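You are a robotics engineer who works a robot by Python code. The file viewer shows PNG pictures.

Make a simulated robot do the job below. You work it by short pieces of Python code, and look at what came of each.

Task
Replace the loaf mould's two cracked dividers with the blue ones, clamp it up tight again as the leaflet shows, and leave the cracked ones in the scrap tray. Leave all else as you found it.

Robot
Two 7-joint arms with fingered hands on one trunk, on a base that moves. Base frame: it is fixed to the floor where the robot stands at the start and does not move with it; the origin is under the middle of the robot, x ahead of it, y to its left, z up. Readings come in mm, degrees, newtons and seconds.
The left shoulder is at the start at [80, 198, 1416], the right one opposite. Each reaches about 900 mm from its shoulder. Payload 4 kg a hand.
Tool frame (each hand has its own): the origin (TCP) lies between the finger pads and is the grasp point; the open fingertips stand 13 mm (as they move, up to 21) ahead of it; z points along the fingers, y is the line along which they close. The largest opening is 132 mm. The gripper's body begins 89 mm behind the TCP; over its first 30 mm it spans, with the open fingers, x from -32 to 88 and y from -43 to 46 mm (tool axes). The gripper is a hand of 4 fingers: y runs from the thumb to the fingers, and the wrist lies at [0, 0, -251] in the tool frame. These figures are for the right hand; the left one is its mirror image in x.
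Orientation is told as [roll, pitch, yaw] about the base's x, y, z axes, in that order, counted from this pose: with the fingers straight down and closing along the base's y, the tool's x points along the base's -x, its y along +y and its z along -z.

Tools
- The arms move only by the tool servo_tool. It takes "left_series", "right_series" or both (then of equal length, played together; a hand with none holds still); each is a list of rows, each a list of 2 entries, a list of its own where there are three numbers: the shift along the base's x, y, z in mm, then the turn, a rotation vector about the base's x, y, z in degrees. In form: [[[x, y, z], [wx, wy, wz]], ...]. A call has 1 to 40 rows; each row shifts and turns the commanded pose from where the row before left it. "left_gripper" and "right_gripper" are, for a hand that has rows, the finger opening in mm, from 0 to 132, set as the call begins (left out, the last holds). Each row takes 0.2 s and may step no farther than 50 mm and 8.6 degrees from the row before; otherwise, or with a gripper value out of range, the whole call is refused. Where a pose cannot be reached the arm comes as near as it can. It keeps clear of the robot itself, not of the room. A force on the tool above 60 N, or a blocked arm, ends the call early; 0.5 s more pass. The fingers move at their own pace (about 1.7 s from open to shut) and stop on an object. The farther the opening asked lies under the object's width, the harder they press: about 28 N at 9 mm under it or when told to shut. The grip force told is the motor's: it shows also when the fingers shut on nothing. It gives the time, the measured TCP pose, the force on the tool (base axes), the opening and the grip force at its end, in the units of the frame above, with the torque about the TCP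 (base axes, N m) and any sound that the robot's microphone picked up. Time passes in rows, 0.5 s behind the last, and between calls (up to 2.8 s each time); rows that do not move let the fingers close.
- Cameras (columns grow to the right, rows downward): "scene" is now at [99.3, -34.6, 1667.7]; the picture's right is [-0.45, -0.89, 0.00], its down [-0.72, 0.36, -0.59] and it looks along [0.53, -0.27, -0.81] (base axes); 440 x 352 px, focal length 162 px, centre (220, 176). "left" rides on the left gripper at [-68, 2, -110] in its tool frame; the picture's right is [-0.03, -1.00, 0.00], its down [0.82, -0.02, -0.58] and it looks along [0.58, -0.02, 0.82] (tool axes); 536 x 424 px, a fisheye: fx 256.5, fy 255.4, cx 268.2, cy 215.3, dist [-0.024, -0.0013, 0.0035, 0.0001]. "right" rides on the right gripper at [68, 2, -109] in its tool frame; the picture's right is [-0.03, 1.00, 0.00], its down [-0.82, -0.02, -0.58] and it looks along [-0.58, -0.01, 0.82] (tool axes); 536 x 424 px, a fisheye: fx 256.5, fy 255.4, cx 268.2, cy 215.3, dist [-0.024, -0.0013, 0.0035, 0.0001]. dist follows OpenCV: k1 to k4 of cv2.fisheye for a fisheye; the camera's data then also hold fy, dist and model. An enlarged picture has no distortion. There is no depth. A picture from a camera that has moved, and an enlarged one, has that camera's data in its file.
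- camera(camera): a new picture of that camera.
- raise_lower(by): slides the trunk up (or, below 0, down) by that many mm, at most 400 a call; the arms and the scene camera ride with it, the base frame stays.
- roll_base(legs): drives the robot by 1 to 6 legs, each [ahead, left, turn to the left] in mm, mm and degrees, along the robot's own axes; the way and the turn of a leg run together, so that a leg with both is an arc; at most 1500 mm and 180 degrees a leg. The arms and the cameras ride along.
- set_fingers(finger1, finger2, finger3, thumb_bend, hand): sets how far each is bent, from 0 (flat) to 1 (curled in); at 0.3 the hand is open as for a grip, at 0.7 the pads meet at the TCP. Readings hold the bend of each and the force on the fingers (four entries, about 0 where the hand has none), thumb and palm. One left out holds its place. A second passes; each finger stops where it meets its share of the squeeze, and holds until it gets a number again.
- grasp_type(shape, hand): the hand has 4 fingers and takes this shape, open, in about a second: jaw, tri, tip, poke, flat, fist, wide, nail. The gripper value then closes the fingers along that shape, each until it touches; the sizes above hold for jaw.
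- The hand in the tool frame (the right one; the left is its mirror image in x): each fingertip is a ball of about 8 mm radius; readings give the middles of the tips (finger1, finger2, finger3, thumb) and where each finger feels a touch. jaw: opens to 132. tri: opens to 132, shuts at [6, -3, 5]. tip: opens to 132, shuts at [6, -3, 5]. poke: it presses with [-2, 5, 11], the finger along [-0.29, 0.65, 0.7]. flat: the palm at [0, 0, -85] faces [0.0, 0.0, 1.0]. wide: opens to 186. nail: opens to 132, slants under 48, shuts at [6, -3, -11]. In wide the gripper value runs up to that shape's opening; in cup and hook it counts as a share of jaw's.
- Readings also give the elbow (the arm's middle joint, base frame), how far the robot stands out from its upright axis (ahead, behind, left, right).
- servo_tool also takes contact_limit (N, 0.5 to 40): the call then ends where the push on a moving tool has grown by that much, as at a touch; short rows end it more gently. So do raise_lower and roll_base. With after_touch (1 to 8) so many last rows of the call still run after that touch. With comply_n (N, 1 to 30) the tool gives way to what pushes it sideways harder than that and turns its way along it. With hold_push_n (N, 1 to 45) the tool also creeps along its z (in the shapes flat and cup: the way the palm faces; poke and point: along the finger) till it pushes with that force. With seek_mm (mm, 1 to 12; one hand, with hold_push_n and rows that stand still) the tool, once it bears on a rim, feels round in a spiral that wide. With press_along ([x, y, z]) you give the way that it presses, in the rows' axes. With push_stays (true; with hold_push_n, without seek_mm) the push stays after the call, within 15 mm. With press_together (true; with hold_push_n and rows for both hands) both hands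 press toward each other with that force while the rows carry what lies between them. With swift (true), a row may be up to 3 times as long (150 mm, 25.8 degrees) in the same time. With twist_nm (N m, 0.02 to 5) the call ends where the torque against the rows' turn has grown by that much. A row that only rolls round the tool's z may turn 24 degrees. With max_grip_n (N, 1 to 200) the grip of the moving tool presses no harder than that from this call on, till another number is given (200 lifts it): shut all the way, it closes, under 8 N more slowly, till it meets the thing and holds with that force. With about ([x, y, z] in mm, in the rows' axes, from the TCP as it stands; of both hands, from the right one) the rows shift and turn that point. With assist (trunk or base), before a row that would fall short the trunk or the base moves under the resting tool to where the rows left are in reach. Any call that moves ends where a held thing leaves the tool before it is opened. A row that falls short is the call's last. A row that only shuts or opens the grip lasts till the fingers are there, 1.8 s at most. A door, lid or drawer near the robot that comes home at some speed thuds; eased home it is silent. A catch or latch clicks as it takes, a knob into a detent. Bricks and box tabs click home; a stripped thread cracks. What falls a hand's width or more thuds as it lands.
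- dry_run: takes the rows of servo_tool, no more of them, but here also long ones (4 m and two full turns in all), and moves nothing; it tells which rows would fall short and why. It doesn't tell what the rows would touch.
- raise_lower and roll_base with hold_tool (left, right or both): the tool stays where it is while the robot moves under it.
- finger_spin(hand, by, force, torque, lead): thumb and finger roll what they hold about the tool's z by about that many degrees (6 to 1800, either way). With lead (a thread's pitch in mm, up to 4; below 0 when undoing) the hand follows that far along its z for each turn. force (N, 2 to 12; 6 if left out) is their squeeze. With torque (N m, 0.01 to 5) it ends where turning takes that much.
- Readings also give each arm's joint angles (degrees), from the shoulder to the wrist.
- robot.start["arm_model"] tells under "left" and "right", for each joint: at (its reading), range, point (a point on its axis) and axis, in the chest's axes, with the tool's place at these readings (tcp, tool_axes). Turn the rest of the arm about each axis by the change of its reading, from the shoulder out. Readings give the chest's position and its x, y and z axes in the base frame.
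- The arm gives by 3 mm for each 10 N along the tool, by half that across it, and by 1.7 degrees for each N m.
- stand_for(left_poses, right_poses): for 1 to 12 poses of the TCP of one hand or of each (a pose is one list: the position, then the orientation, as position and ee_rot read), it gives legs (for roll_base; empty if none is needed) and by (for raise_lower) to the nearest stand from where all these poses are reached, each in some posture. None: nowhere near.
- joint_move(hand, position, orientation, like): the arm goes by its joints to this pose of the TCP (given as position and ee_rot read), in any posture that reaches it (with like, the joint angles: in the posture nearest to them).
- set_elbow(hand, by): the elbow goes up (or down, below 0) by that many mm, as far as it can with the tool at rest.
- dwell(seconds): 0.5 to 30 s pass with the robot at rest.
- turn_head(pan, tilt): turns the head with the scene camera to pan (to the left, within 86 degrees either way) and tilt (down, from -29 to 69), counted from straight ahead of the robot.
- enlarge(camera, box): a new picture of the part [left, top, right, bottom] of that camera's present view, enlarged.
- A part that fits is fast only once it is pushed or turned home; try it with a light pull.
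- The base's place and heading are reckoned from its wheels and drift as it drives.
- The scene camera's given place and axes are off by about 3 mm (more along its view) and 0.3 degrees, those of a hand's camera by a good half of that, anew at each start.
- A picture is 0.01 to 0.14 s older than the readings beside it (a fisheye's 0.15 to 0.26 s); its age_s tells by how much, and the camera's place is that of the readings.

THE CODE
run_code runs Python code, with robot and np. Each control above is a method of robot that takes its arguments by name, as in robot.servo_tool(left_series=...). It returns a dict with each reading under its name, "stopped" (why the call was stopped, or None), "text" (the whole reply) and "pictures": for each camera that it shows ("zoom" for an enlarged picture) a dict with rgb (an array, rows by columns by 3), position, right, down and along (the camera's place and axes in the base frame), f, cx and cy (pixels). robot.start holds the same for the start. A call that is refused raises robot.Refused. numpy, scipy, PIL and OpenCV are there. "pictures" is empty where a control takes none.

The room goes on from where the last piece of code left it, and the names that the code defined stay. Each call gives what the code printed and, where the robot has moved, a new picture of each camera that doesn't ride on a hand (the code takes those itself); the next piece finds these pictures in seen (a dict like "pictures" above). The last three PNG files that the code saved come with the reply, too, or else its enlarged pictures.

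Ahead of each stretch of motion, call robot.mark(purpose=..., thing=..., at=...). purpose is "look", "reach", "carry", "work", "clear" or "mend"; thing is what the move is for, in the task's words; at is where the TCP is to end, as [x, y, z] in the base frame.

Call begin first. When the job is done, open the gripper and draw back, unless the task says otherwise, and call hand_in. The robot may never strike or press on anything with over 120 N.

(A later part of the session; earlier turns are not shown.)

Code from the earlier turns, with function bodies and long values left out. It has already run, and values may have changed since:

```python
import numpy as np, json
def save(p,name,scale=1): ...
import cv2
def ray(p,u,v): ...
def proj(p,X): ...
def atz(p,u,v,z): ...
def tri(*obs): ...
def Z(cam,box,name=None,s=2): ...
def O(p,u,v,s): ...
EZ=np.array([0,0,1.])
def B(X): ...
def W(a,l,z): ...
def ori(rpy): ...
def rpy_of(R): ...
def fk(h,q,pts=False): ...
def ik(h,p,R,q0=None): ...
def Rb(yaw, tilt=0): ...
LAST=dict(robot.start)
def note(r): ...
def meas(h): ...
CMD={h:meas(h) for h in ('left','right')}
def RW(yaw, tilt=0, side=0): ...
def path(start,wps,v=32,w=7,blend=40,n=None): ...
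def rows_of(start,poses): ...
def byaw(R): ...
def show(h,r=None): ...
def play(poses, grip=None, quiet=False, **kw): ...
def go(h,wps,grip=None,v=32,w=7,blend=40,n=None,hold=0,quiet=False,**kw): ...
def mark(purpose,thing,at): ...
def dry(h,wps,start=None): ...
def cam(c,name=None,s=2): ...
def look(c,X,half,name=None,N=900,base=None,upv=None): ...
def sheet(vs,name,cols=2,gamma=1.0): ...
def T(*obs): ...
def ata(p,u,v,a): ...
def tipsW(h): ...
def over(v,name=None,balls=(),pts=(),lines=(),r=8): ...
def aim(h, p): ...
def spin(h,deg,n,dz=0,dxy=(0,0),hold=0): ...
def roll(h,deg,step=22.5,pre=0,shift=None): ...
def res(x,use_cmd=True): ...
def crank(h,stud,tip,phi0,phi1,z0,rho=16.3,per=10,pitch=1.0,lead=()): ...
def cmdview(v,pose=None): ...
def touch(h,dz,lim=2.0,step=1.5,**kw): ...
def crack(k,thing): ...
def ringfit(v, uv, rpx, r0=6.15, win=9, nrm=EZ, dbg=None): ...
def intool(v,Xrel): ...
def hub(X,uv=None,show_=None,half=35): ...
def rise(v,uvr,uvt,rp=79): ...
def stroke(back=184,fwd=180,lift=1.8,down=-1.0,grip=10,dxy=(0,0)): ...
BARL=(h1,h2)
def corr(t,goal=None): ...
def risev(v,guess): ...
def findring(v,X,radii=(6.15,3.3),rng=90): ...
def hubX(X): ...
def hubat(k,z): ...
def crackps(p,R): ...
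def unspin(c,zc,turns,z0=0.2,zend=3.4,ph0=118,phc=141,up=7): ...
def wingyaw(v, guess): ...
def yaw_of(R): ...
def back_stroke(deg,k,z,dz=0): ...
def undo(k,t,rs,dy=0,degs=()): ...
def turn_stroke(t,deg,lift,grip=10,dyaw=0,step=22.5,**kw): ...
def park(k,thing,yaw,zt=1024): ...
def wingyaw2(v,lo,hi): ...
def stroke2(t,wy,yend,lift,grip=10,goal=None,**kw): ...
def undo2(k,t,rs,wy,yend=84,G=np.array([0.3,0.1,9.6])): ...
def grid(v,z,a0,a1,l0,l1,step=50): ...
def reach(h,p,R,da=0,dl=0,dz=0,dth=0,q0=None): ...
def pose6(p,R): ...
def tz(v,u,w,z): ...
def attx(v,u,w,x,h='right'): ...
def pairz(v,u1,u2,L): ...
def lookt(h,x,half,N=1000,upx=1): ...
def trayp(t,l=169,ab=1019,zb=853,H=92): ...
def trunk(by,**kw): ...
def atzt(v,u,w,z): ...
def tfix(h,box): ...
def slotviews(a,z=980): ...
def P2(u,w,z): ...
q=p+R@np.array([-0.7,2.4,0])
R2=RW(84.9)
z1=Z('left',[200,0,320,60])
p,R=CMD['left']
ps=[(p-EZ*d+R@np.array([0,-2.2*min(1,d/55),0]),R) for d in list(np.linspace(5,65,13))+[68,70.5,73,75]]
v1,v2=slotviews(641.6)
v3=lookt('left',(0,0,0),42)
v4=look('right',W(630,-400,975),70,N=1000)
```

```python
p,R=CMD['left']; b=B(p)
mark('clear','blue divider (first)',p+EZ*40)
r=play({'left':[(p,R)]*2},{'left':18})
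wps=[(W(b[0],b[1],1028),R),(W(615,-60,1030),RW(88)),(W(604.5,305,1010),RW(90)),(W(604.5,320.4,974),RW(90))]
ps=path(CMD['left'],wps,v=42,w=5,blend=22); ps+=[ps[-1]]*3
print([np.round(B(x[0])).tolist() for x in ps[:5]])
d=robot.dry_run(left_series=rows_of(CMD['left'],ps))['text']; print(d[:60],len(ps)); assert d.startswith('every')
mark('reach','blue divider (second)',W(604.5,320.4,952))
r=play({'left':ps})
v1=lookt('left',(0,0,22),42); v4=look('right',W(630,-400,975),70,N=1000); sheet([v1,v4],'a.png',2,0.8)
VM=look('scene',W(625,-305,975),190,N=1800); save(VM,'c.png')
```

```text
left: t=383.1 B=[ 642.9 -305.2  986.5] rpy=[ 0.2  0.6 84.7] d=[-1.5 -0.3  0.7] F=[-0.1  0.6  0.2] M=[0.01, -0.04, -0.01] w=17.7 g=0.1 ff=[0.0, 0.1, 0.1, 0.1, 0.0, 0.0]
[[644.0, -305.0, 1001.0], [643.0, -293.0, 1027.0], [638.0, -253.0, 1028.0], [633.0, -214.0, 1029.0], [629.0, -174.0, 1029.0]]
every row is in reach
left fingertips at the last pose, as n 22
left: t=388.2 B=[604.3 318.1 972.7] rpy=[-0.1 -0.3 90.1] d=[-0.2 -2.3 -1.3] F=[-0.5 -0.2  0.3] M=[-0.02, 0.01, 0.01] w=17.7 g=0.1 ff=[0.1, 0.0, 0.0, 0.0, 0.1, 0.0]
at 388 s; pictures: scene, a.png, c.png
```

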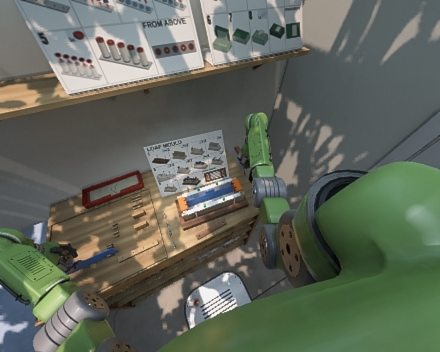

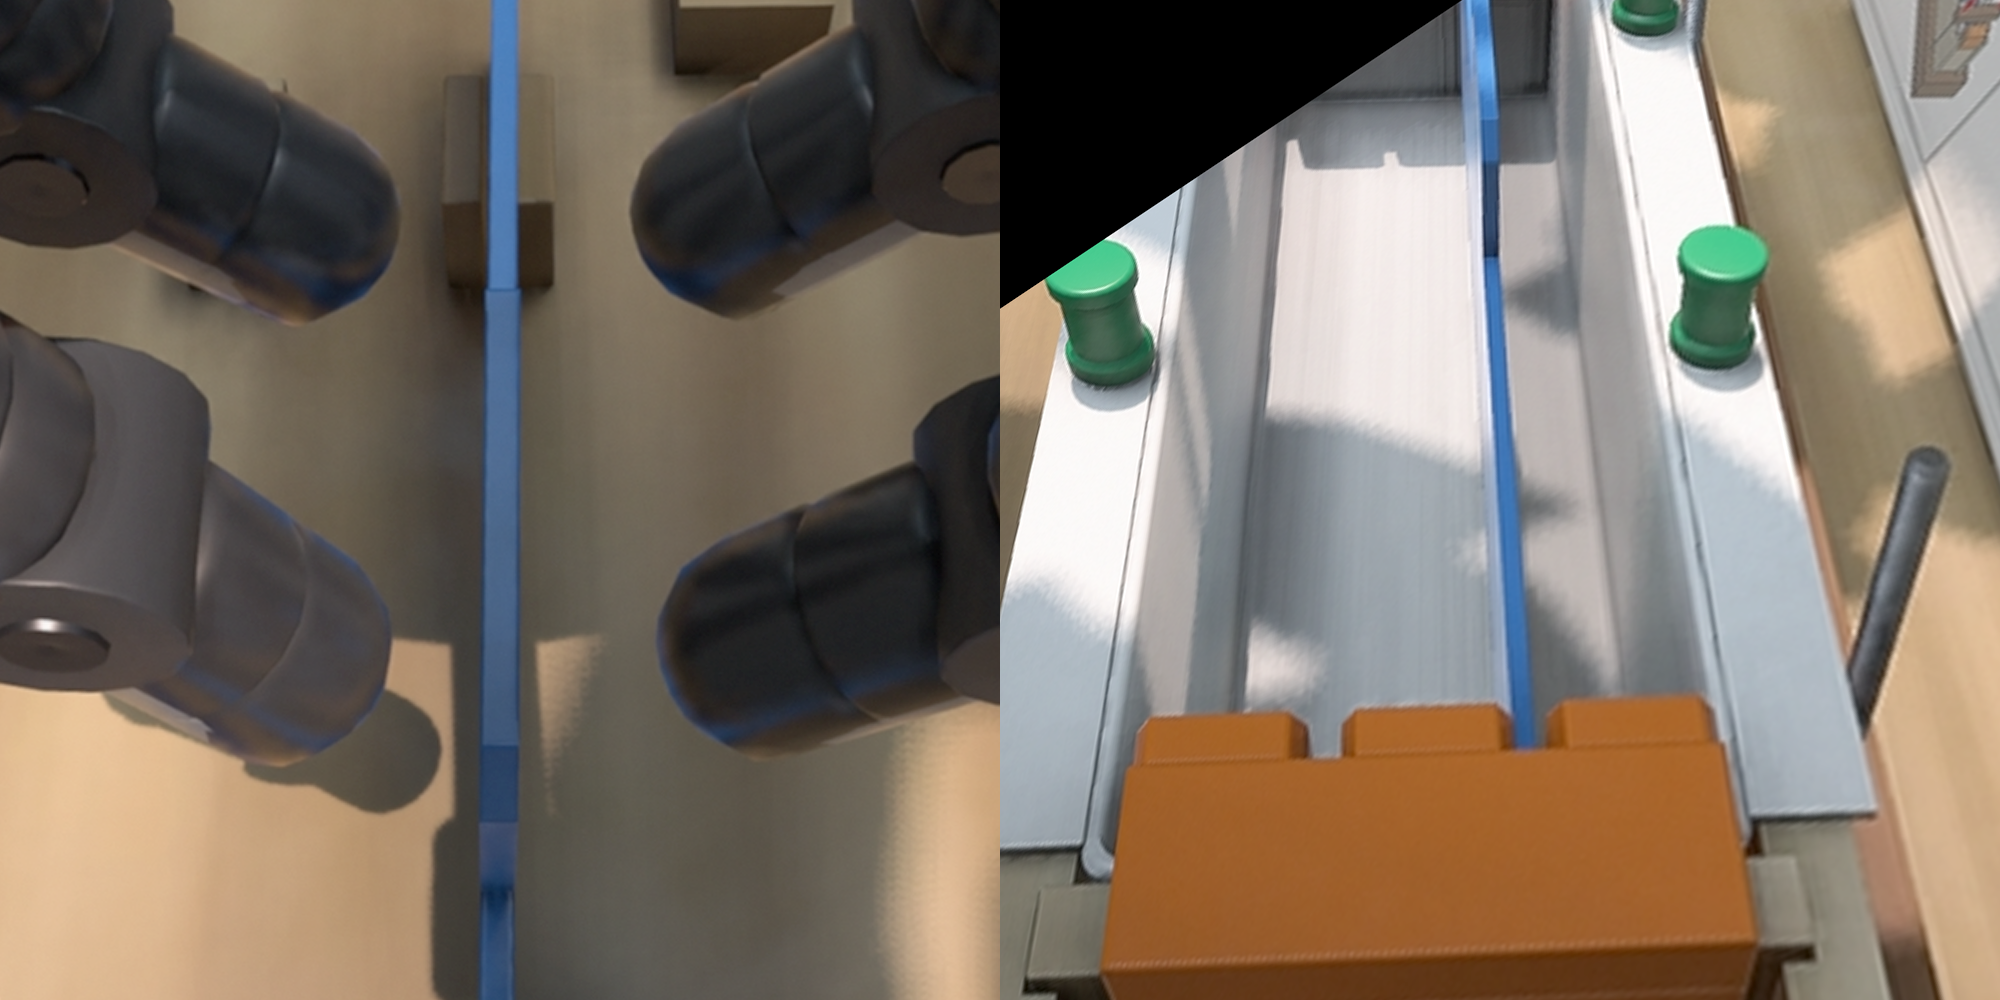

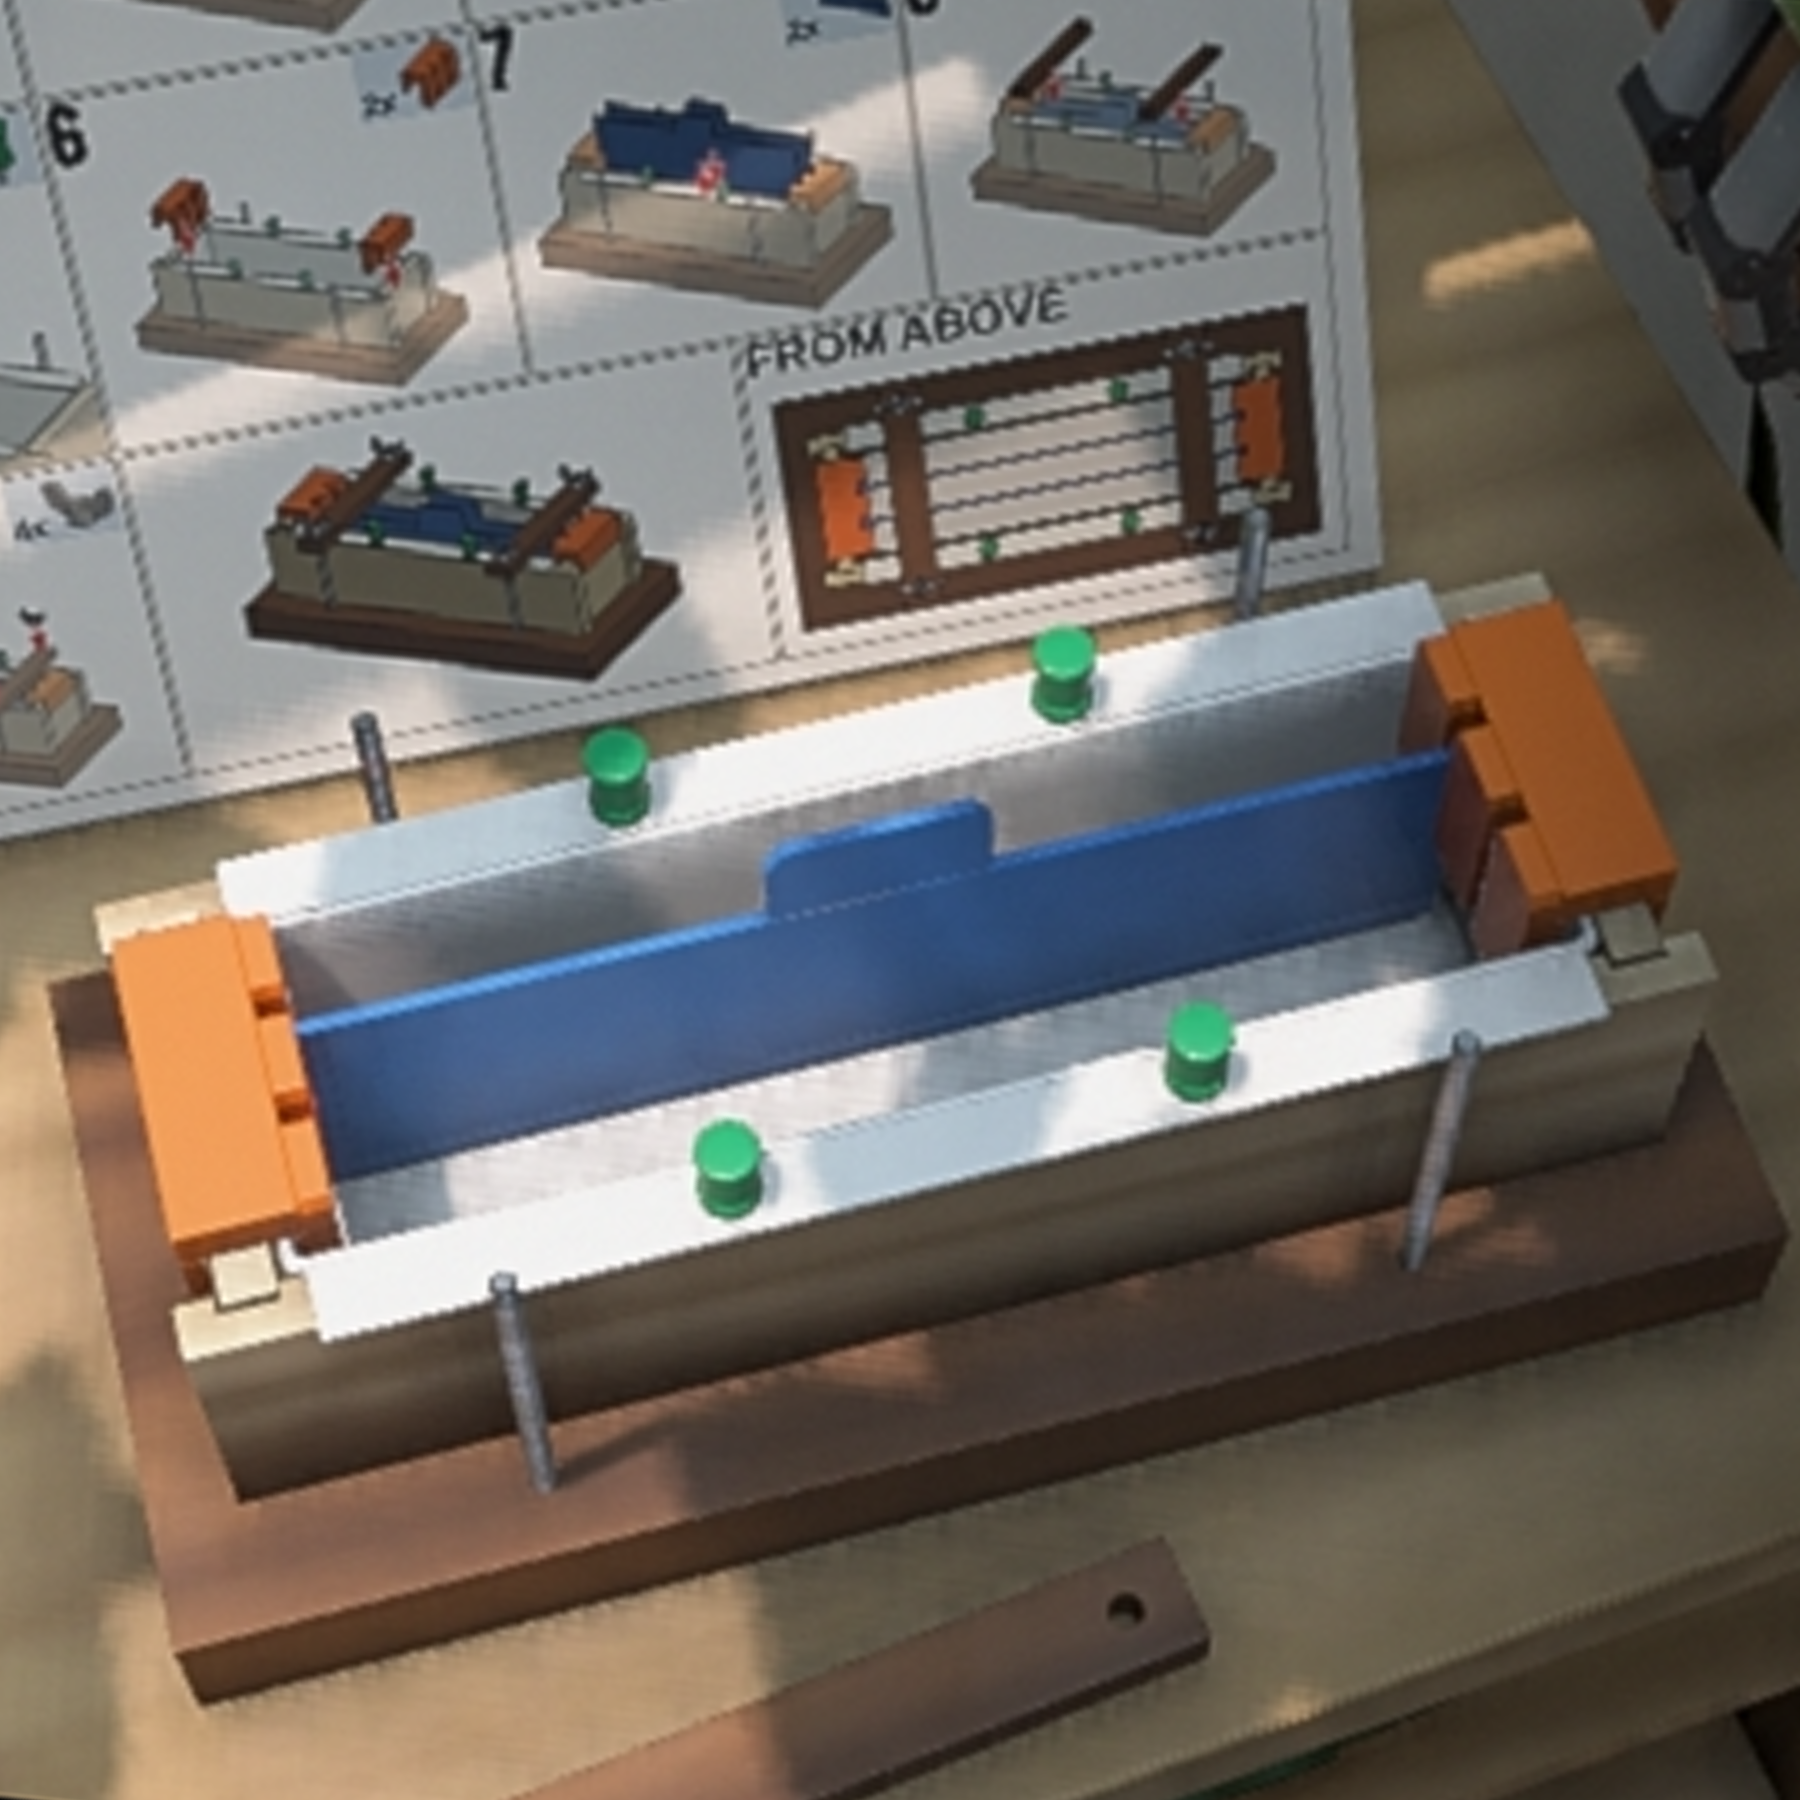

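```python
e1,e2=pairz(v1,(499,745),(503,290),41.7); c=(e1+e2)/2; print(e1,e2)
p,R=CMD['left']; q=p+R@np.array([c[0],c[1]-1.5,c[2]+0.5]); print(B(q))
assert abs(c[0])<5 and 12<c[2]<26
ps=[(p+(q-p)*np.array([min(1,s*2),min(1,s*2),s]),R) for s in (0.3,0.65,0.9,1,1)]
r=play({'left':ps}); assert not r['stopped'] and max(r['left_finger forces'])<1
r=play({'left':[CMD['left']]*4},{'left':0},max_grip_n=24); print(LAST['left_touch'])
v1=lookt('left',(0,0,0),42); v2=lookt('left',(120,0,30),42); sheet([v1,v2],'a.png',2,0.8)
```

```text
[-21.7  -0.5  18.5] [20.  -0.2 18.5]
[606.3 321.2 955. ]
left: t=389.4 B=[605.9 320.1 953.9] rpy=[-0.1 -0.3 90.1] d=[-0.4 -1.2 -1.1] F=[-0.1 -0.9  0.4] M=[0.01, -0.04, 0.0] w=17.7 g=0.1 ff=[0.0, 0.0, 0.0, 0.0, 0.0, 0.0]
left: t=391.3 B=[605.8 320.  953.6] rpy=[-0.1 -0.3 90.1] d=[-0.5 -1.2 -1.4] F=[-0.8 -0.1 -1.3] M=[-0.03, -0.01, -0.03] w=0.0 g=23.3 ff=[21.6, 21.2, 20.8, 0.0, 22.1, 0.0]
[[-17.9, 3.0, 4.4], [17.7, 2.0, 5.0], [18.0, -1.5, 6.0], [-17.8, -1.8, 4.9]]
at 391 s; pictures: scene, a.png
```

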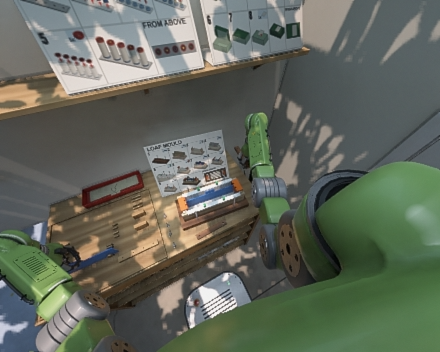

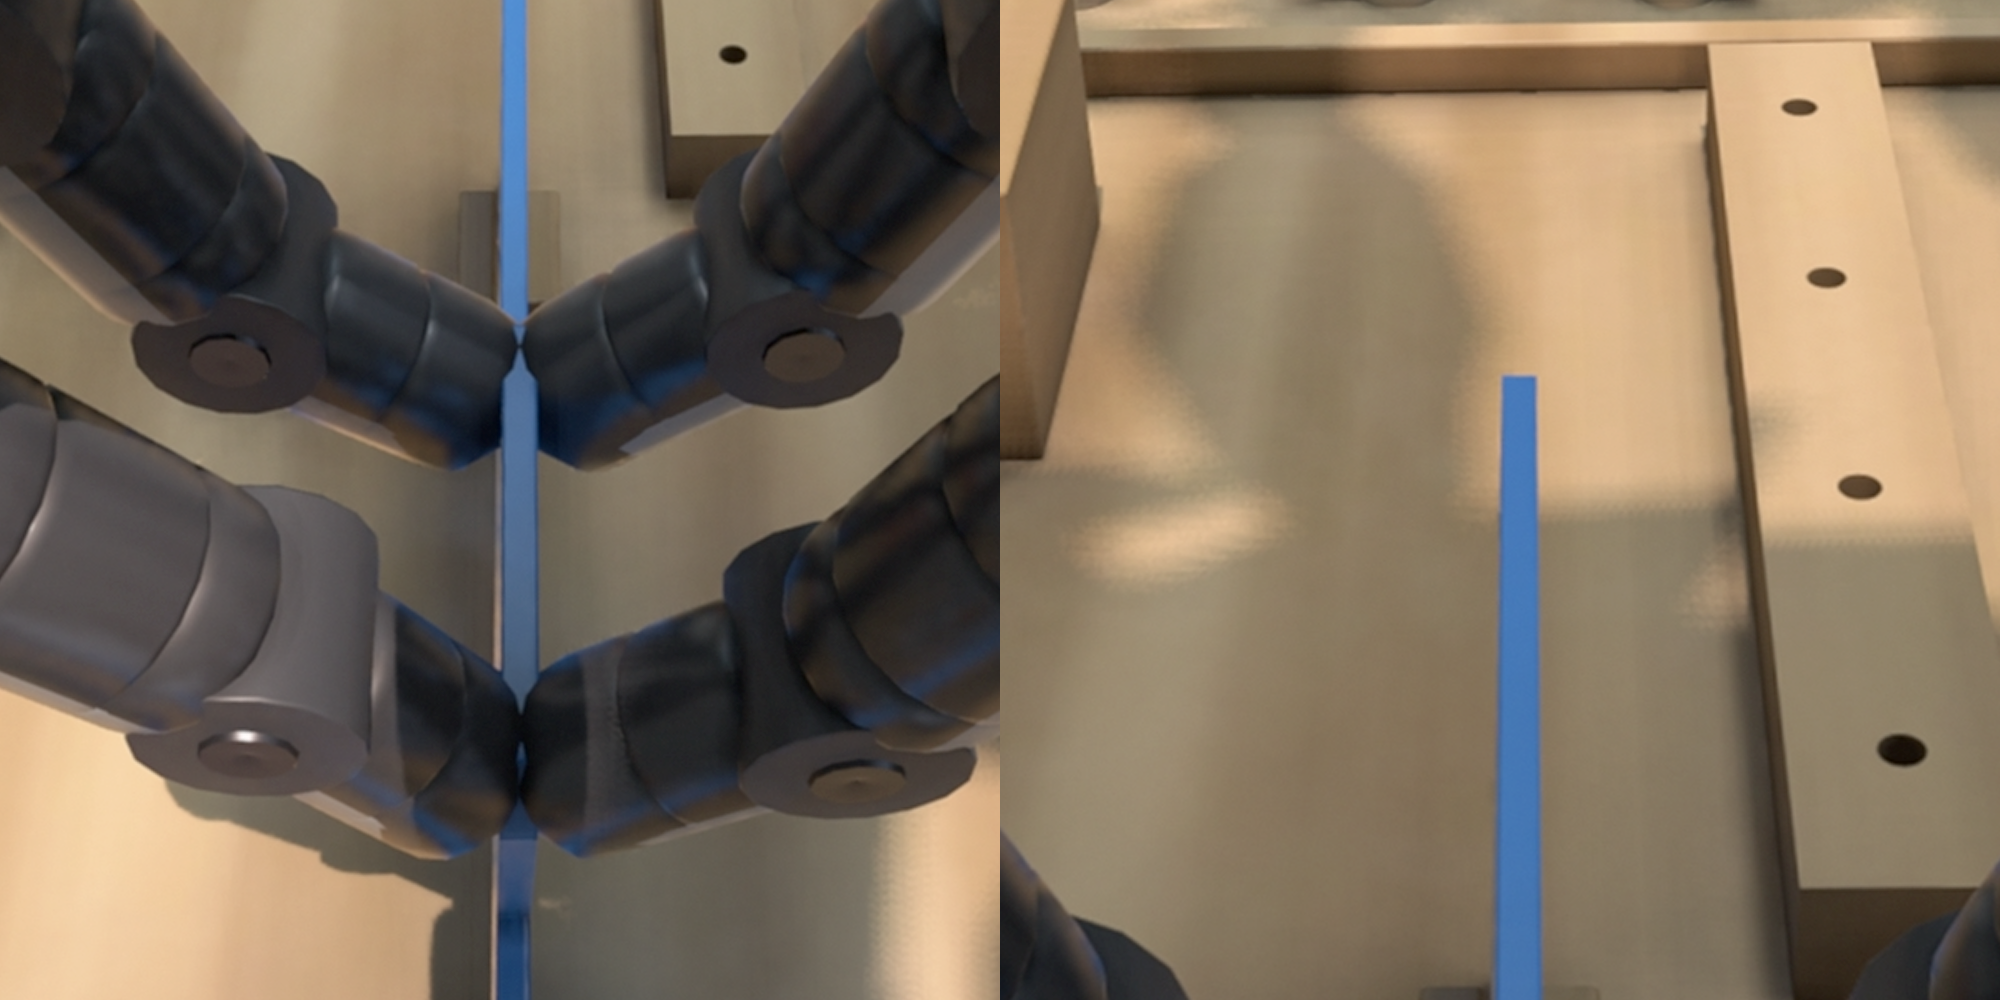

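```python
print('end',attx(v2,519,377,133.3,'left'),'tab base',attx(v1,513,912,-25.4,'left'), 'chamfer low',attx(v1,518,838,-25.4,'left'))
p,R=CMD['left']; b=B(p)
mark('carry','blue divider (second)',W(616,-303.5,990))
r=play({'left':[(p+EZ*d,R) for d in (3,8,15,24,34)]}); assert min(np.array(r['left_finger forces'])[[0,1,2,4]])>15
topN=(W(615.2,-303.6,1100),RW(84.9))
pl=path(CMD['left'],[(W(b[0],b[1]-5,1040),R),(W(612,130,1108),RW(89)),(W(615,-100,1108),RW(86)),topN],v=40,w=5,blend=40); pl+=[(topN[0]-EZ*d,topN[1]) for d in (7,14,19,19,19,19)]
d=robot.dry_run(left_series=rows_of(CMD['left'],pl))['text']; print(d[:100],len(pl)); print([np.round(B(x[0])).tolist() for x in pl])
```

```text
end [133.3   2.1  24.7] tab base [-25.4   1.2  25.1] chamfer low [-25.4   1.7   6.4]
left: t=392.7 B=[605.  320.3 988.7] rpy=[-0.2 -0.3 90.1] d=[-1.4 -1.  -0.3] F=[ 0.1 -0.4  0.1] M=[0.0, 0.0, 0.03] w=0.0 g=24.5 ff=[21.9, 21.1, 21.0, 0.1, 22.1, 0.0]
every row is in reach
left fingertips at the last pose, as now bent (base frame): [[445.0, -506.0, 1 25
[[606.0, 320.0, 1004.0], [606.0, 312.0, 1034.0], [607.0, 279.0, 1054.0], [609.0, 242.0, 1067.0], [610.0, 204.0, 1081.0], [611.0, 167.0, 1094.0], [612.0, 129.0, 1105.0], [613.0, 89.0, 1108.0], [613.0, 49.0, 1108.0], [614.0, 9.0, 1108.0], [614.0, -30.0, 1108.0], [615.0, -70.0, 1108.0], [615.0, -110.0, 1107.0], [615.0, -150.0, 1106.0], [615.0, -189.0, 1104.0], [615.0, -229.0, 1103.0], [615.0, -266.0, 1101.0], [615.0, -291.0, 1100.0], [615.0, -304.0, 1100.0], [615.0, -304.0, 1093.0], [615.0, -304.0, 1086.0], [615.0, -304.0, 1081.0], [615.0, -304.0, 1081.0], [615.0, -304.0, 1081.0], [615.0, -304.0, 1081.0]]
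at 393 s; pictures: scene
```

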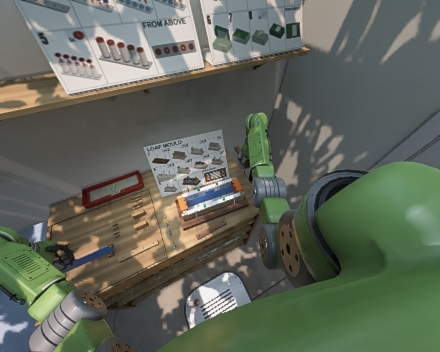

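```python
r=play({'left':pl})
v1,v2=slotviews(615.5); sheet([v1,v2],'a.png',2,0.8)
z1=Z('left',[200,0,320,60]); z1['cam']='left'; z1['tool']=meas('left'); save(z1,'b.png',2)
```

```text
left: t=398.5 B=[ 614.7 -303.5 1079.4] rpy=[ 0.  -0.3 85. ] d=[-0.5  0.1 -1.6] F=[-0.  -0.4 -1.6] M=[-0.01, 0.04, 0.0] w=0.0 g=24.1 ff=[21.7, 21.1, 21.1, 0.0, 21.7, 0.0]
at 399 s; pictures: scene, a.png, b.png
```

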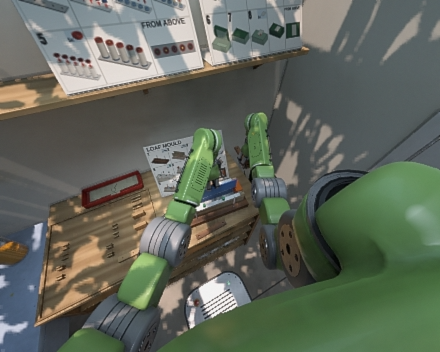

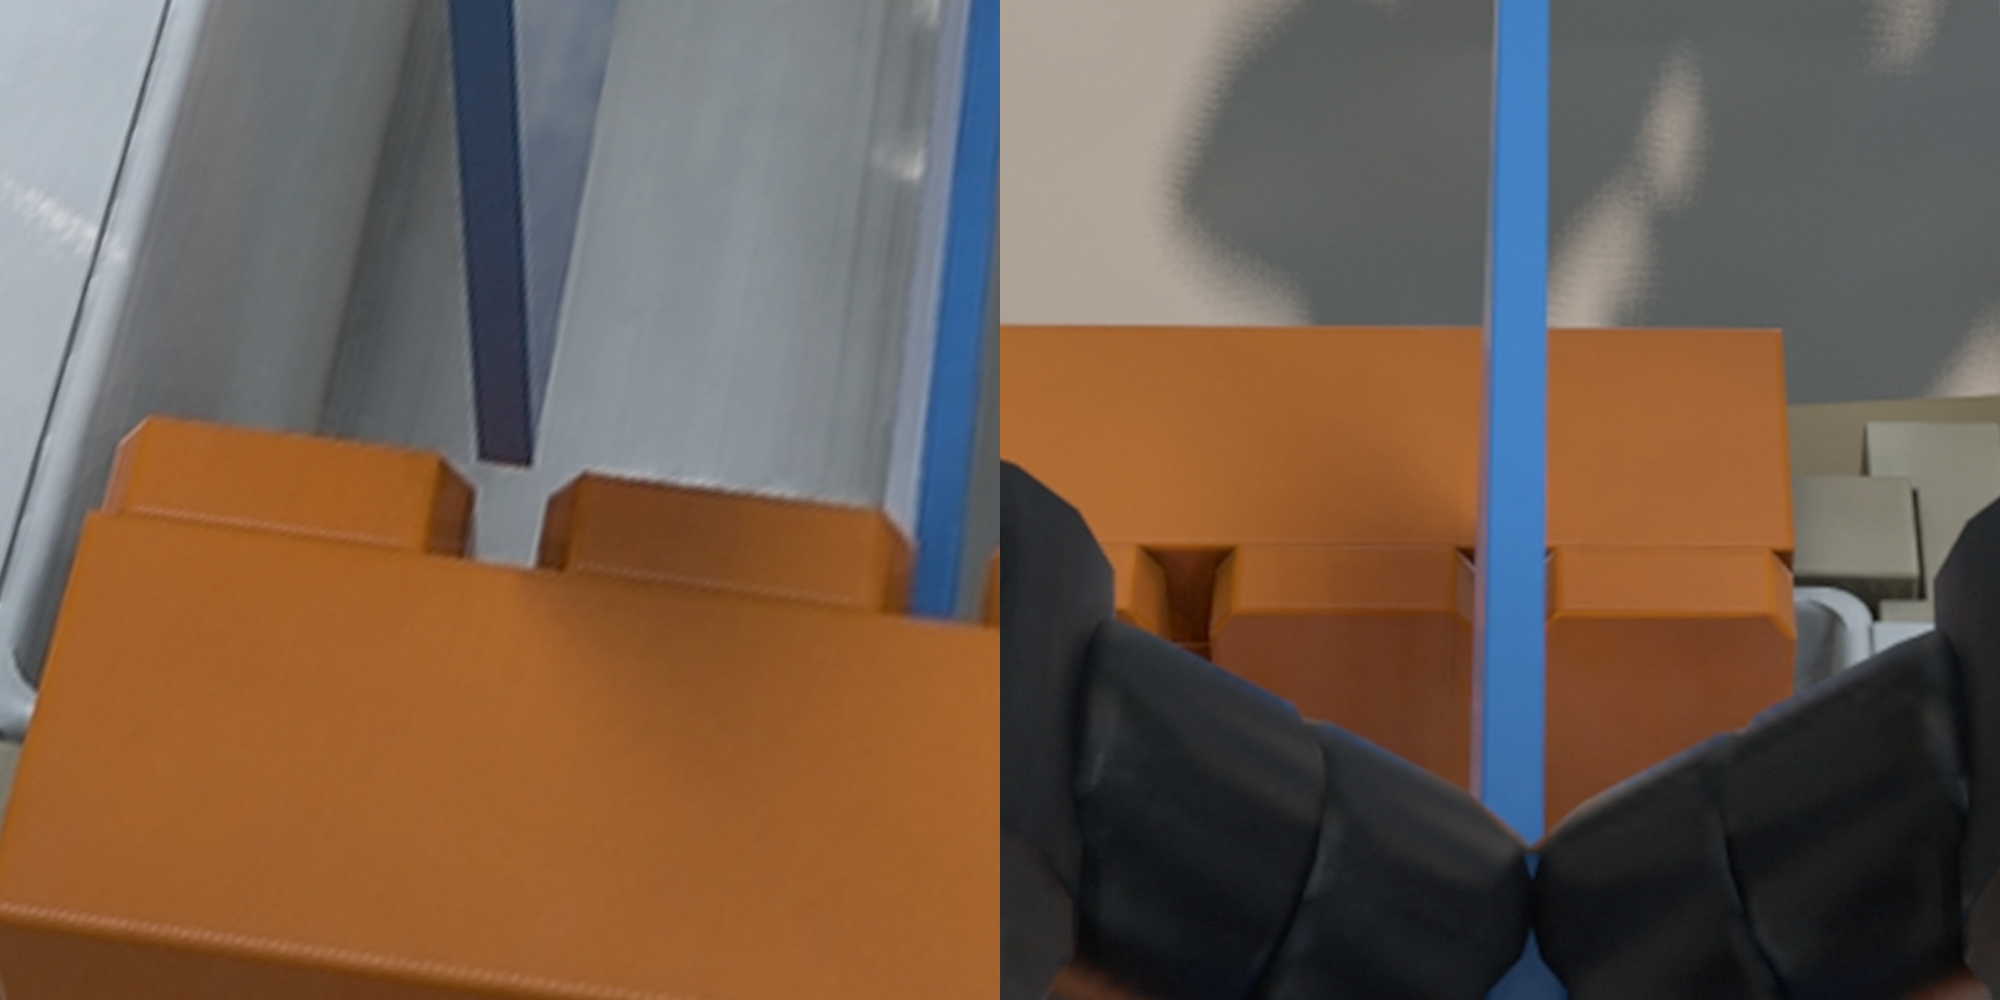

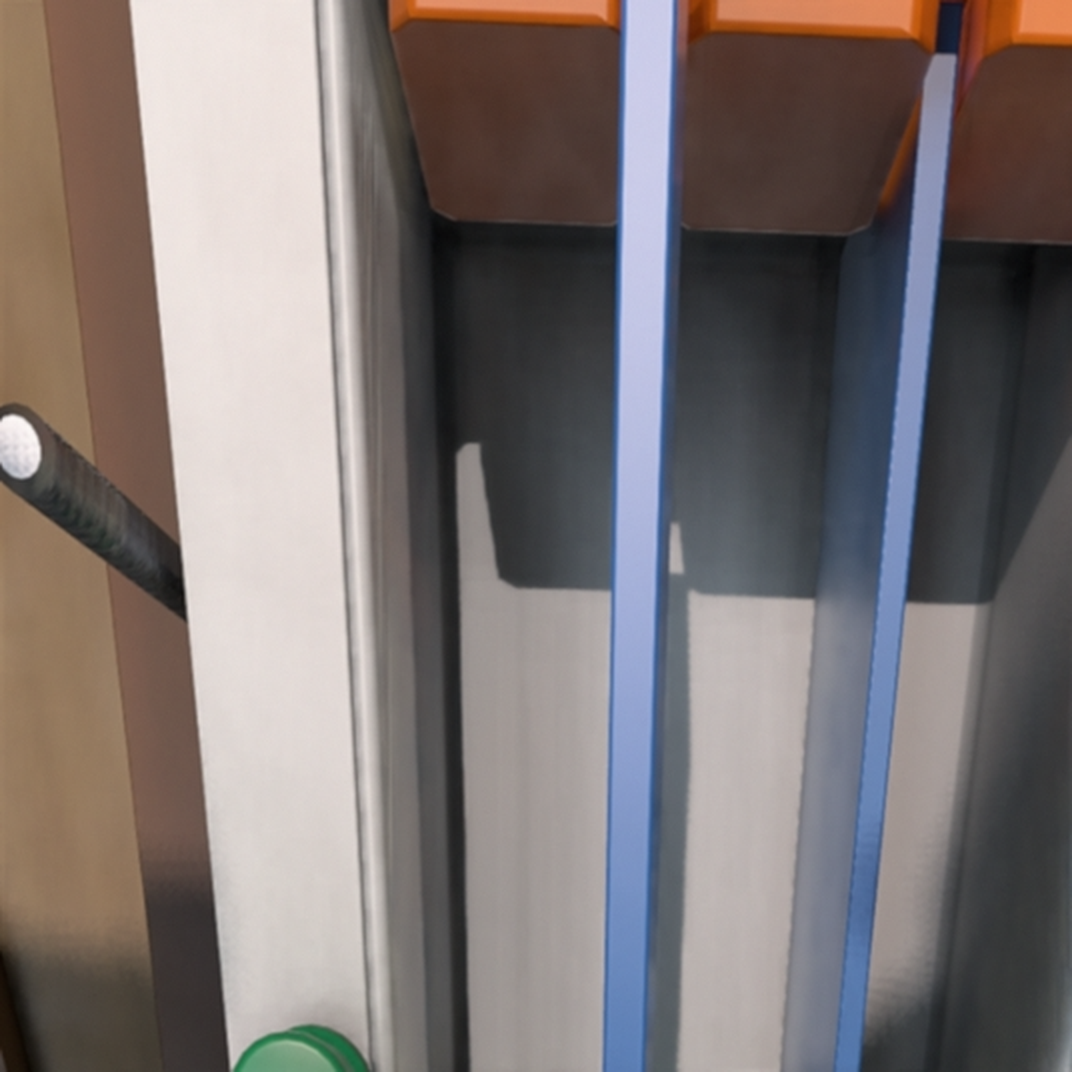

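```python
L=P2(658,26,103); Rr=atzt(v2,508,611,103); print(L,Rr,'bottom',P2(686,30,96),atzt(v2,474,611,96))
p,R=CMD['left']; q=p+R@np.array([np.clip((L[0]+Rr[0])/2+0.3,-1.2,1.2),0.5,0]); R2=RW(85.1); print(B(q))
ps=[(q-EZ*d,R2) for d in (1.5,4,7,10,13,16,20,25)]
r=play({'left':ps},contact_limit=2.5)
v1,v2=slotviews(615.5); z1=Z('left',[200,0,320,60]); sheet([v1,cv2.resize(np.asarray(z1['rgb']),(1000,1000))],'a.png',2,0.8)
```

```text
[-131.2   -0.1  103. ] [128.4  -0.1 103. ] bottom [-129.    -2.4   96. ] [121.9  -2.6  96. ]
[ 614.8 -302.5 1081. ]
left: t=400.6 B=[ 613.5 -303.4 1055.4] rpy=[ 0.  -0.3 85. ] d=[-1.3 -1.  -0.6] F=[ 0.2 -0.4 -1.2] M=[-0.01, -0.03, 0.0] w=0.0 g=23.7 ff=[21.5, 21.9, 21.8, 0.0, 21.7, 0.1]
at 401 s; pictures: scene, a.png
```

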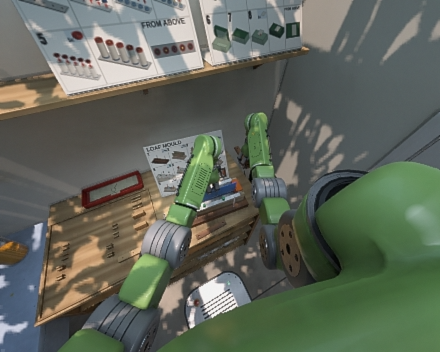

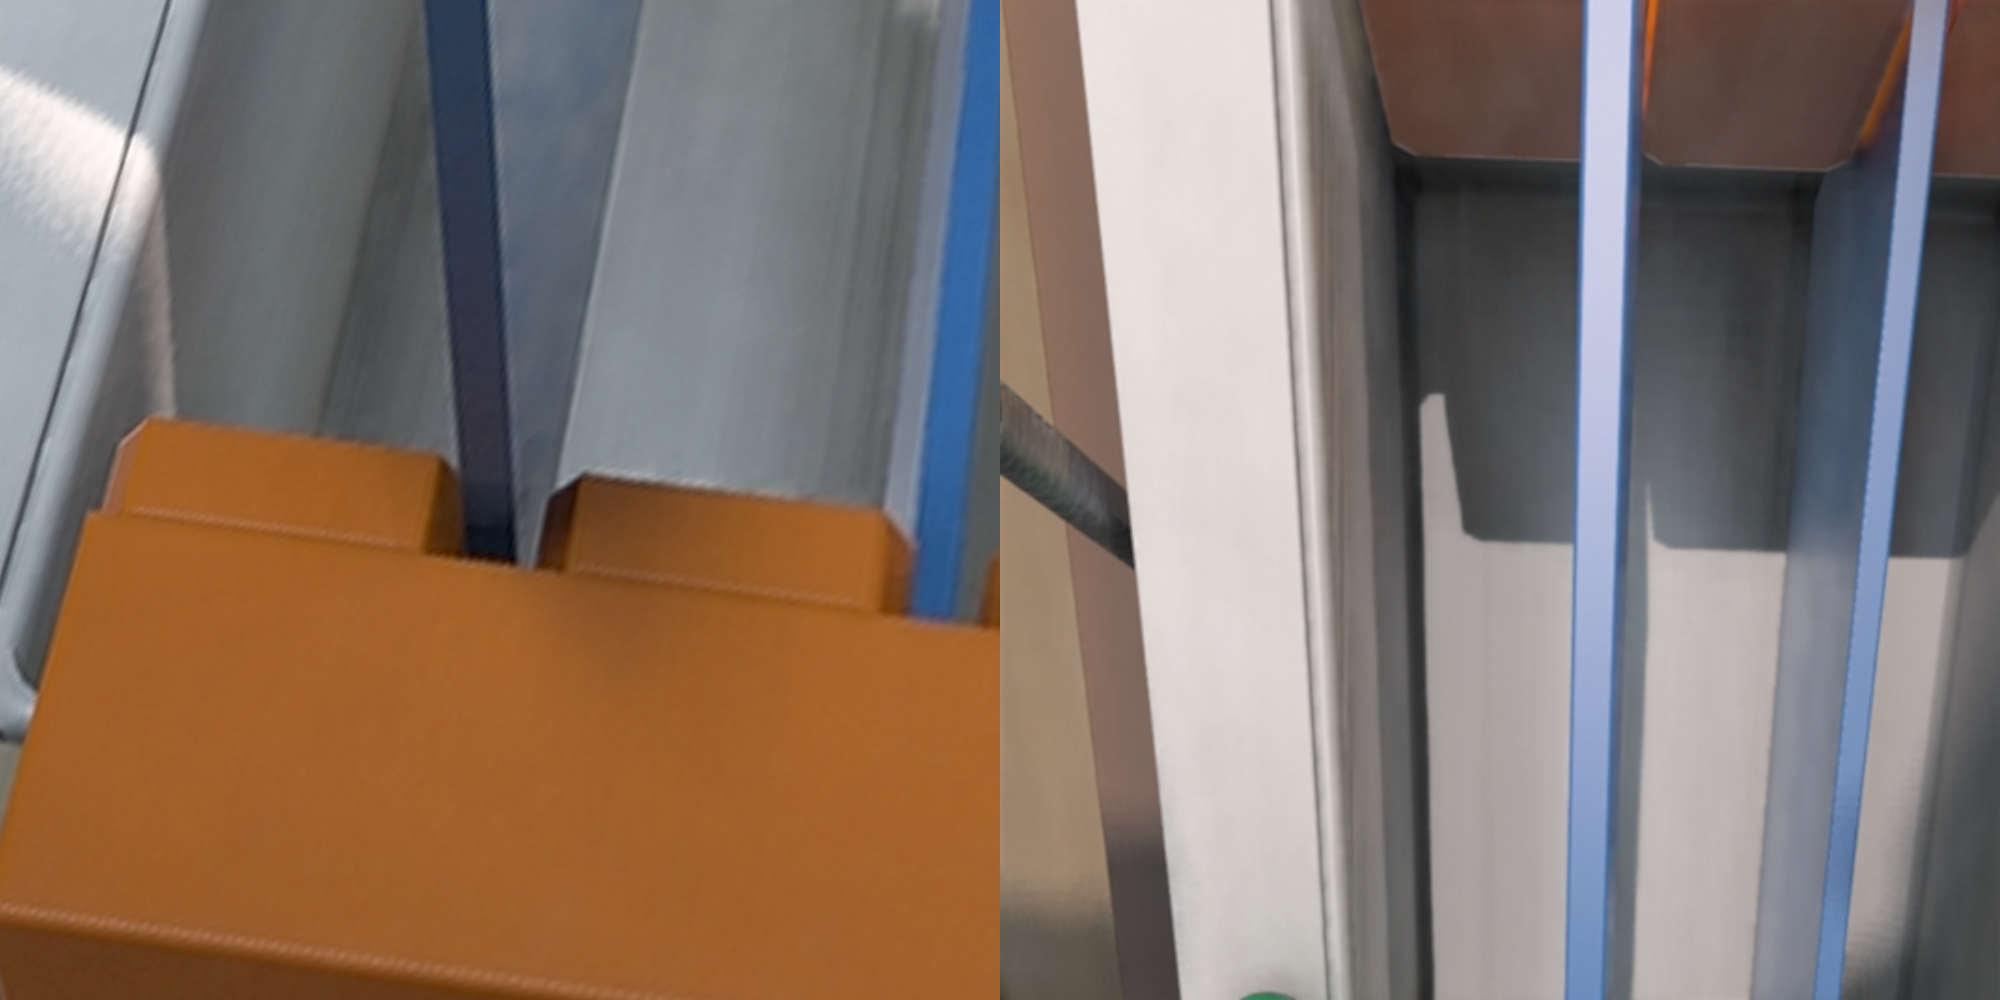

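```python
p,R=CMD['left']; D=p[2]-992.5
ps=[(p-EZ*d+R@np.array([0,-2.8*min(1,d/45),0]),R) for d in list(np.linspace(5,D-5,12))+[D-2,D]]
r=play({'left':ps},contact_limit=3); assert not r['stopped']
mark('clear','blue divider (second)',CMD['left'][0]+EZ*40)
r=play({'left':[CMD['left']]*2},{'left':8})
v3=lookt('left',(0,-8,0),42); v4=look('right',W(620,-380,975),80,N=1000); sheet([v3,v4],'a.png',2,0.8)
```

```text
left: t=403.7 B=[ 615.6 -303.7  992.6] rpy=[ 0.  -0.3 85. ] d=[-2.  -1.   0.1] F=[ 0.1 -0.3 -1.3] M=[0.05, 0.02, 0.03] w=0.0 g=24.2 ff=[21.9, 21.8, 21.8, 0.0, 21.5, 0.0]
left: t=405.0 B=[ 615.1 -303.9  992.8] rpy=[ 0.  -0.3 85. ] d=[-2.5 -1.2  0.3] F=[-0.6 -0.2  1.2] M=[-0.02, -0.04, 0.0] w=7.8 g=0.0 ff=[0.0, 0.0, 0.3, 0.0, 0.0, 0.1]
at 405 s; pictures: scene, a.png
```

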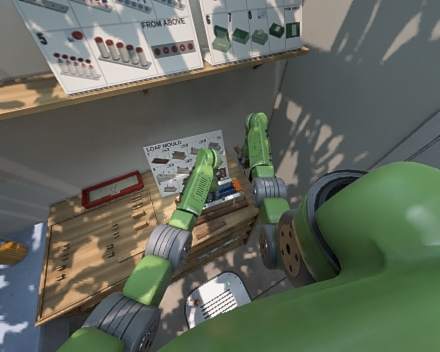

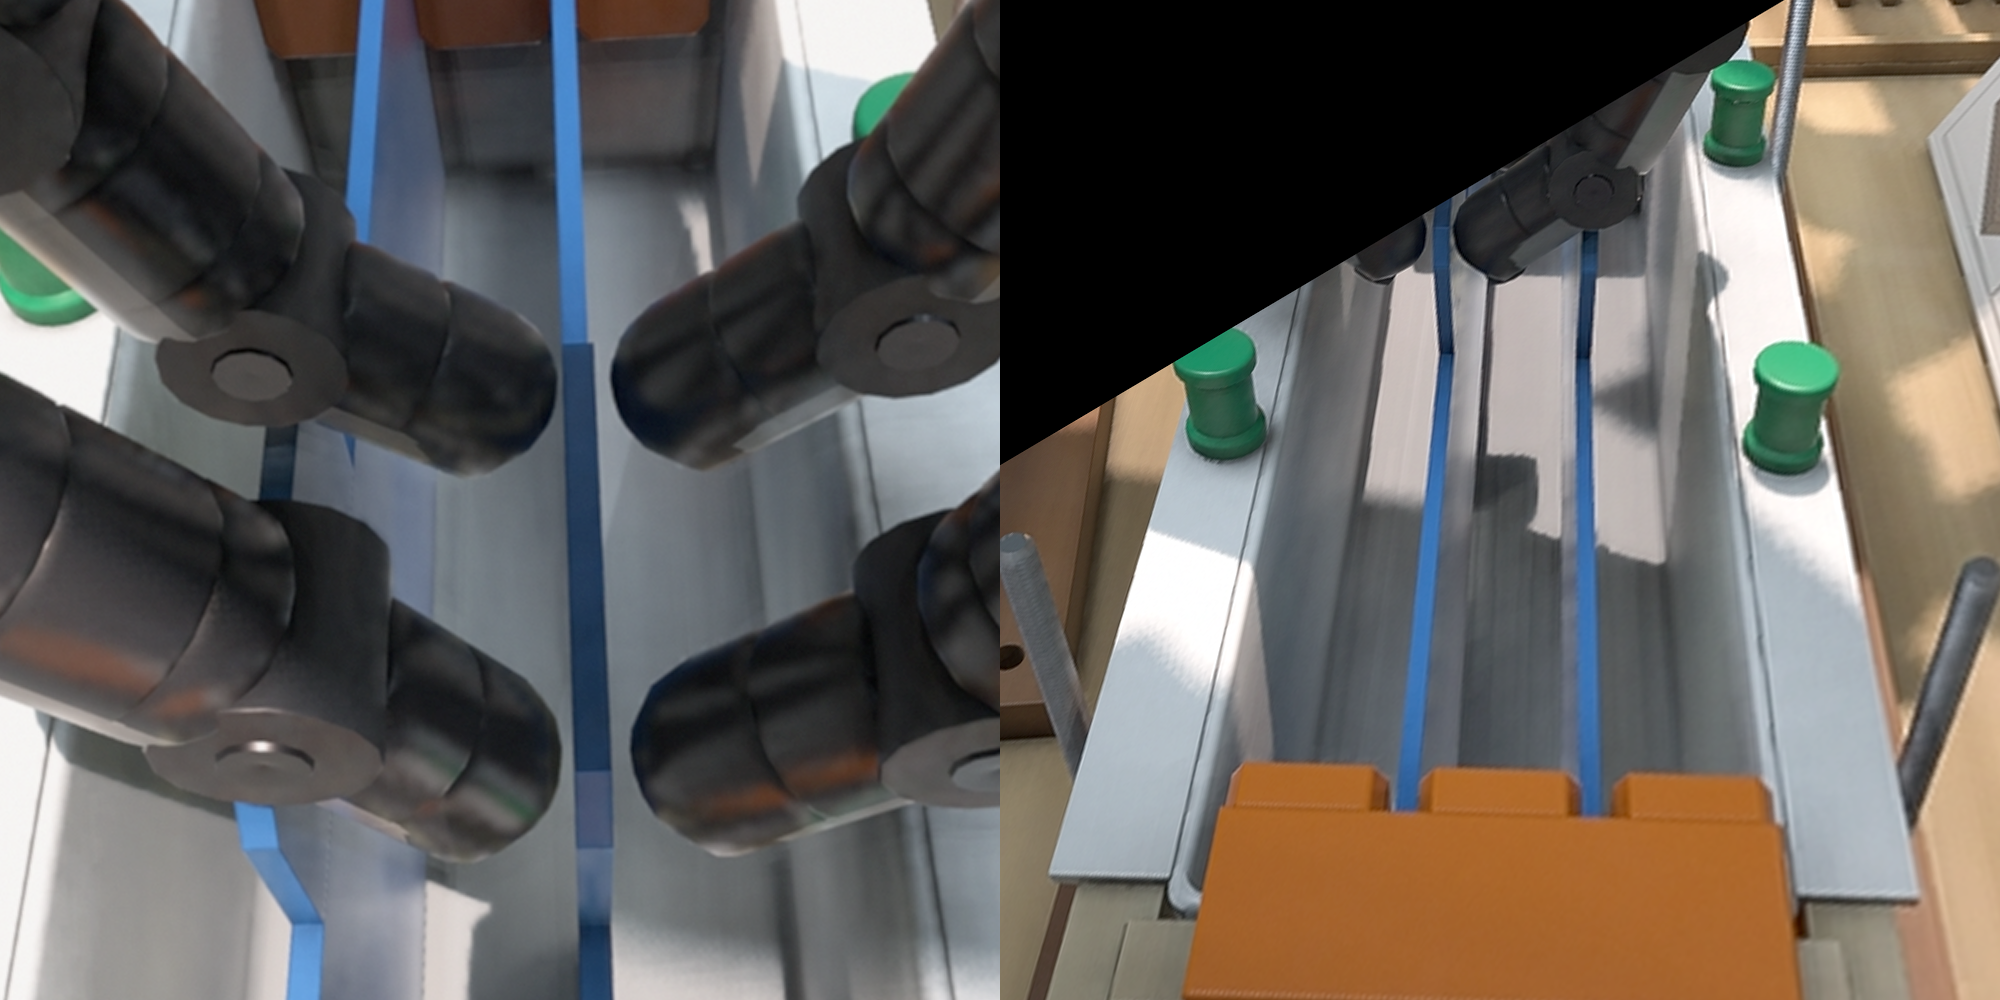

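```python
off=np.array([6.8,-1.6,0])
for nm,u,w,z in [('baseFLbot',205,1705,849.5),('baseFRbot',1762,1298,849.5)]: print(nm,B(atz(VM,u,w,z))+off)
for z in (874,876,878): print(z,B(atz(VM,178,1652,z))+off,B(atz(VM,1785,1230,z))+off)
for nm,u,w,z in [('barhole',1125,1608,863),('bar far corner',1163,1538,863),('bar near corner',1209,1634,863),('bar far edge',540,1790,863),('NL',502,1280,990),('NLbase',545,1490,876),('wall',238,1500,876)]: print(nm,B(atz(VM,u,w,z))+off)
print(BARL)
vs=look('scene',W(520,-250,865),120,N=1200); save(vs,'a.png')
```

```text
baseFLbot [ 561.3 -115.5  849.5]
baseFRbot [ 527.9 -483.5  849.5]
874 [ 565.5 -114.5  874. ] [ 533.  -486.7  874. ]
876 [ 564.7 -114.6  876. ] [ 532.3 -485.9  876. ]
878 [ 564.  -114.8  878. ] [ 531.6 -485.1  878. ]
barhole [ 505.9 -312.3  863. ]
bar far corner [ 518.  -326.5  863. ]
bar near corner [ 493.8 -327.4  863. ]
bar far edge [ 512.4 -178.7  863. ]
NL [ 570.4 -200.4  990. ]
NLbase [ 572.2 -200.4  876. ]
wall [ 593.9 -136.3  876. ]
(array([ 499. , -177.6,  863. ]), array([ 503.6, -311. ,  863. ]))
at 405 s; pictures: a.png
```

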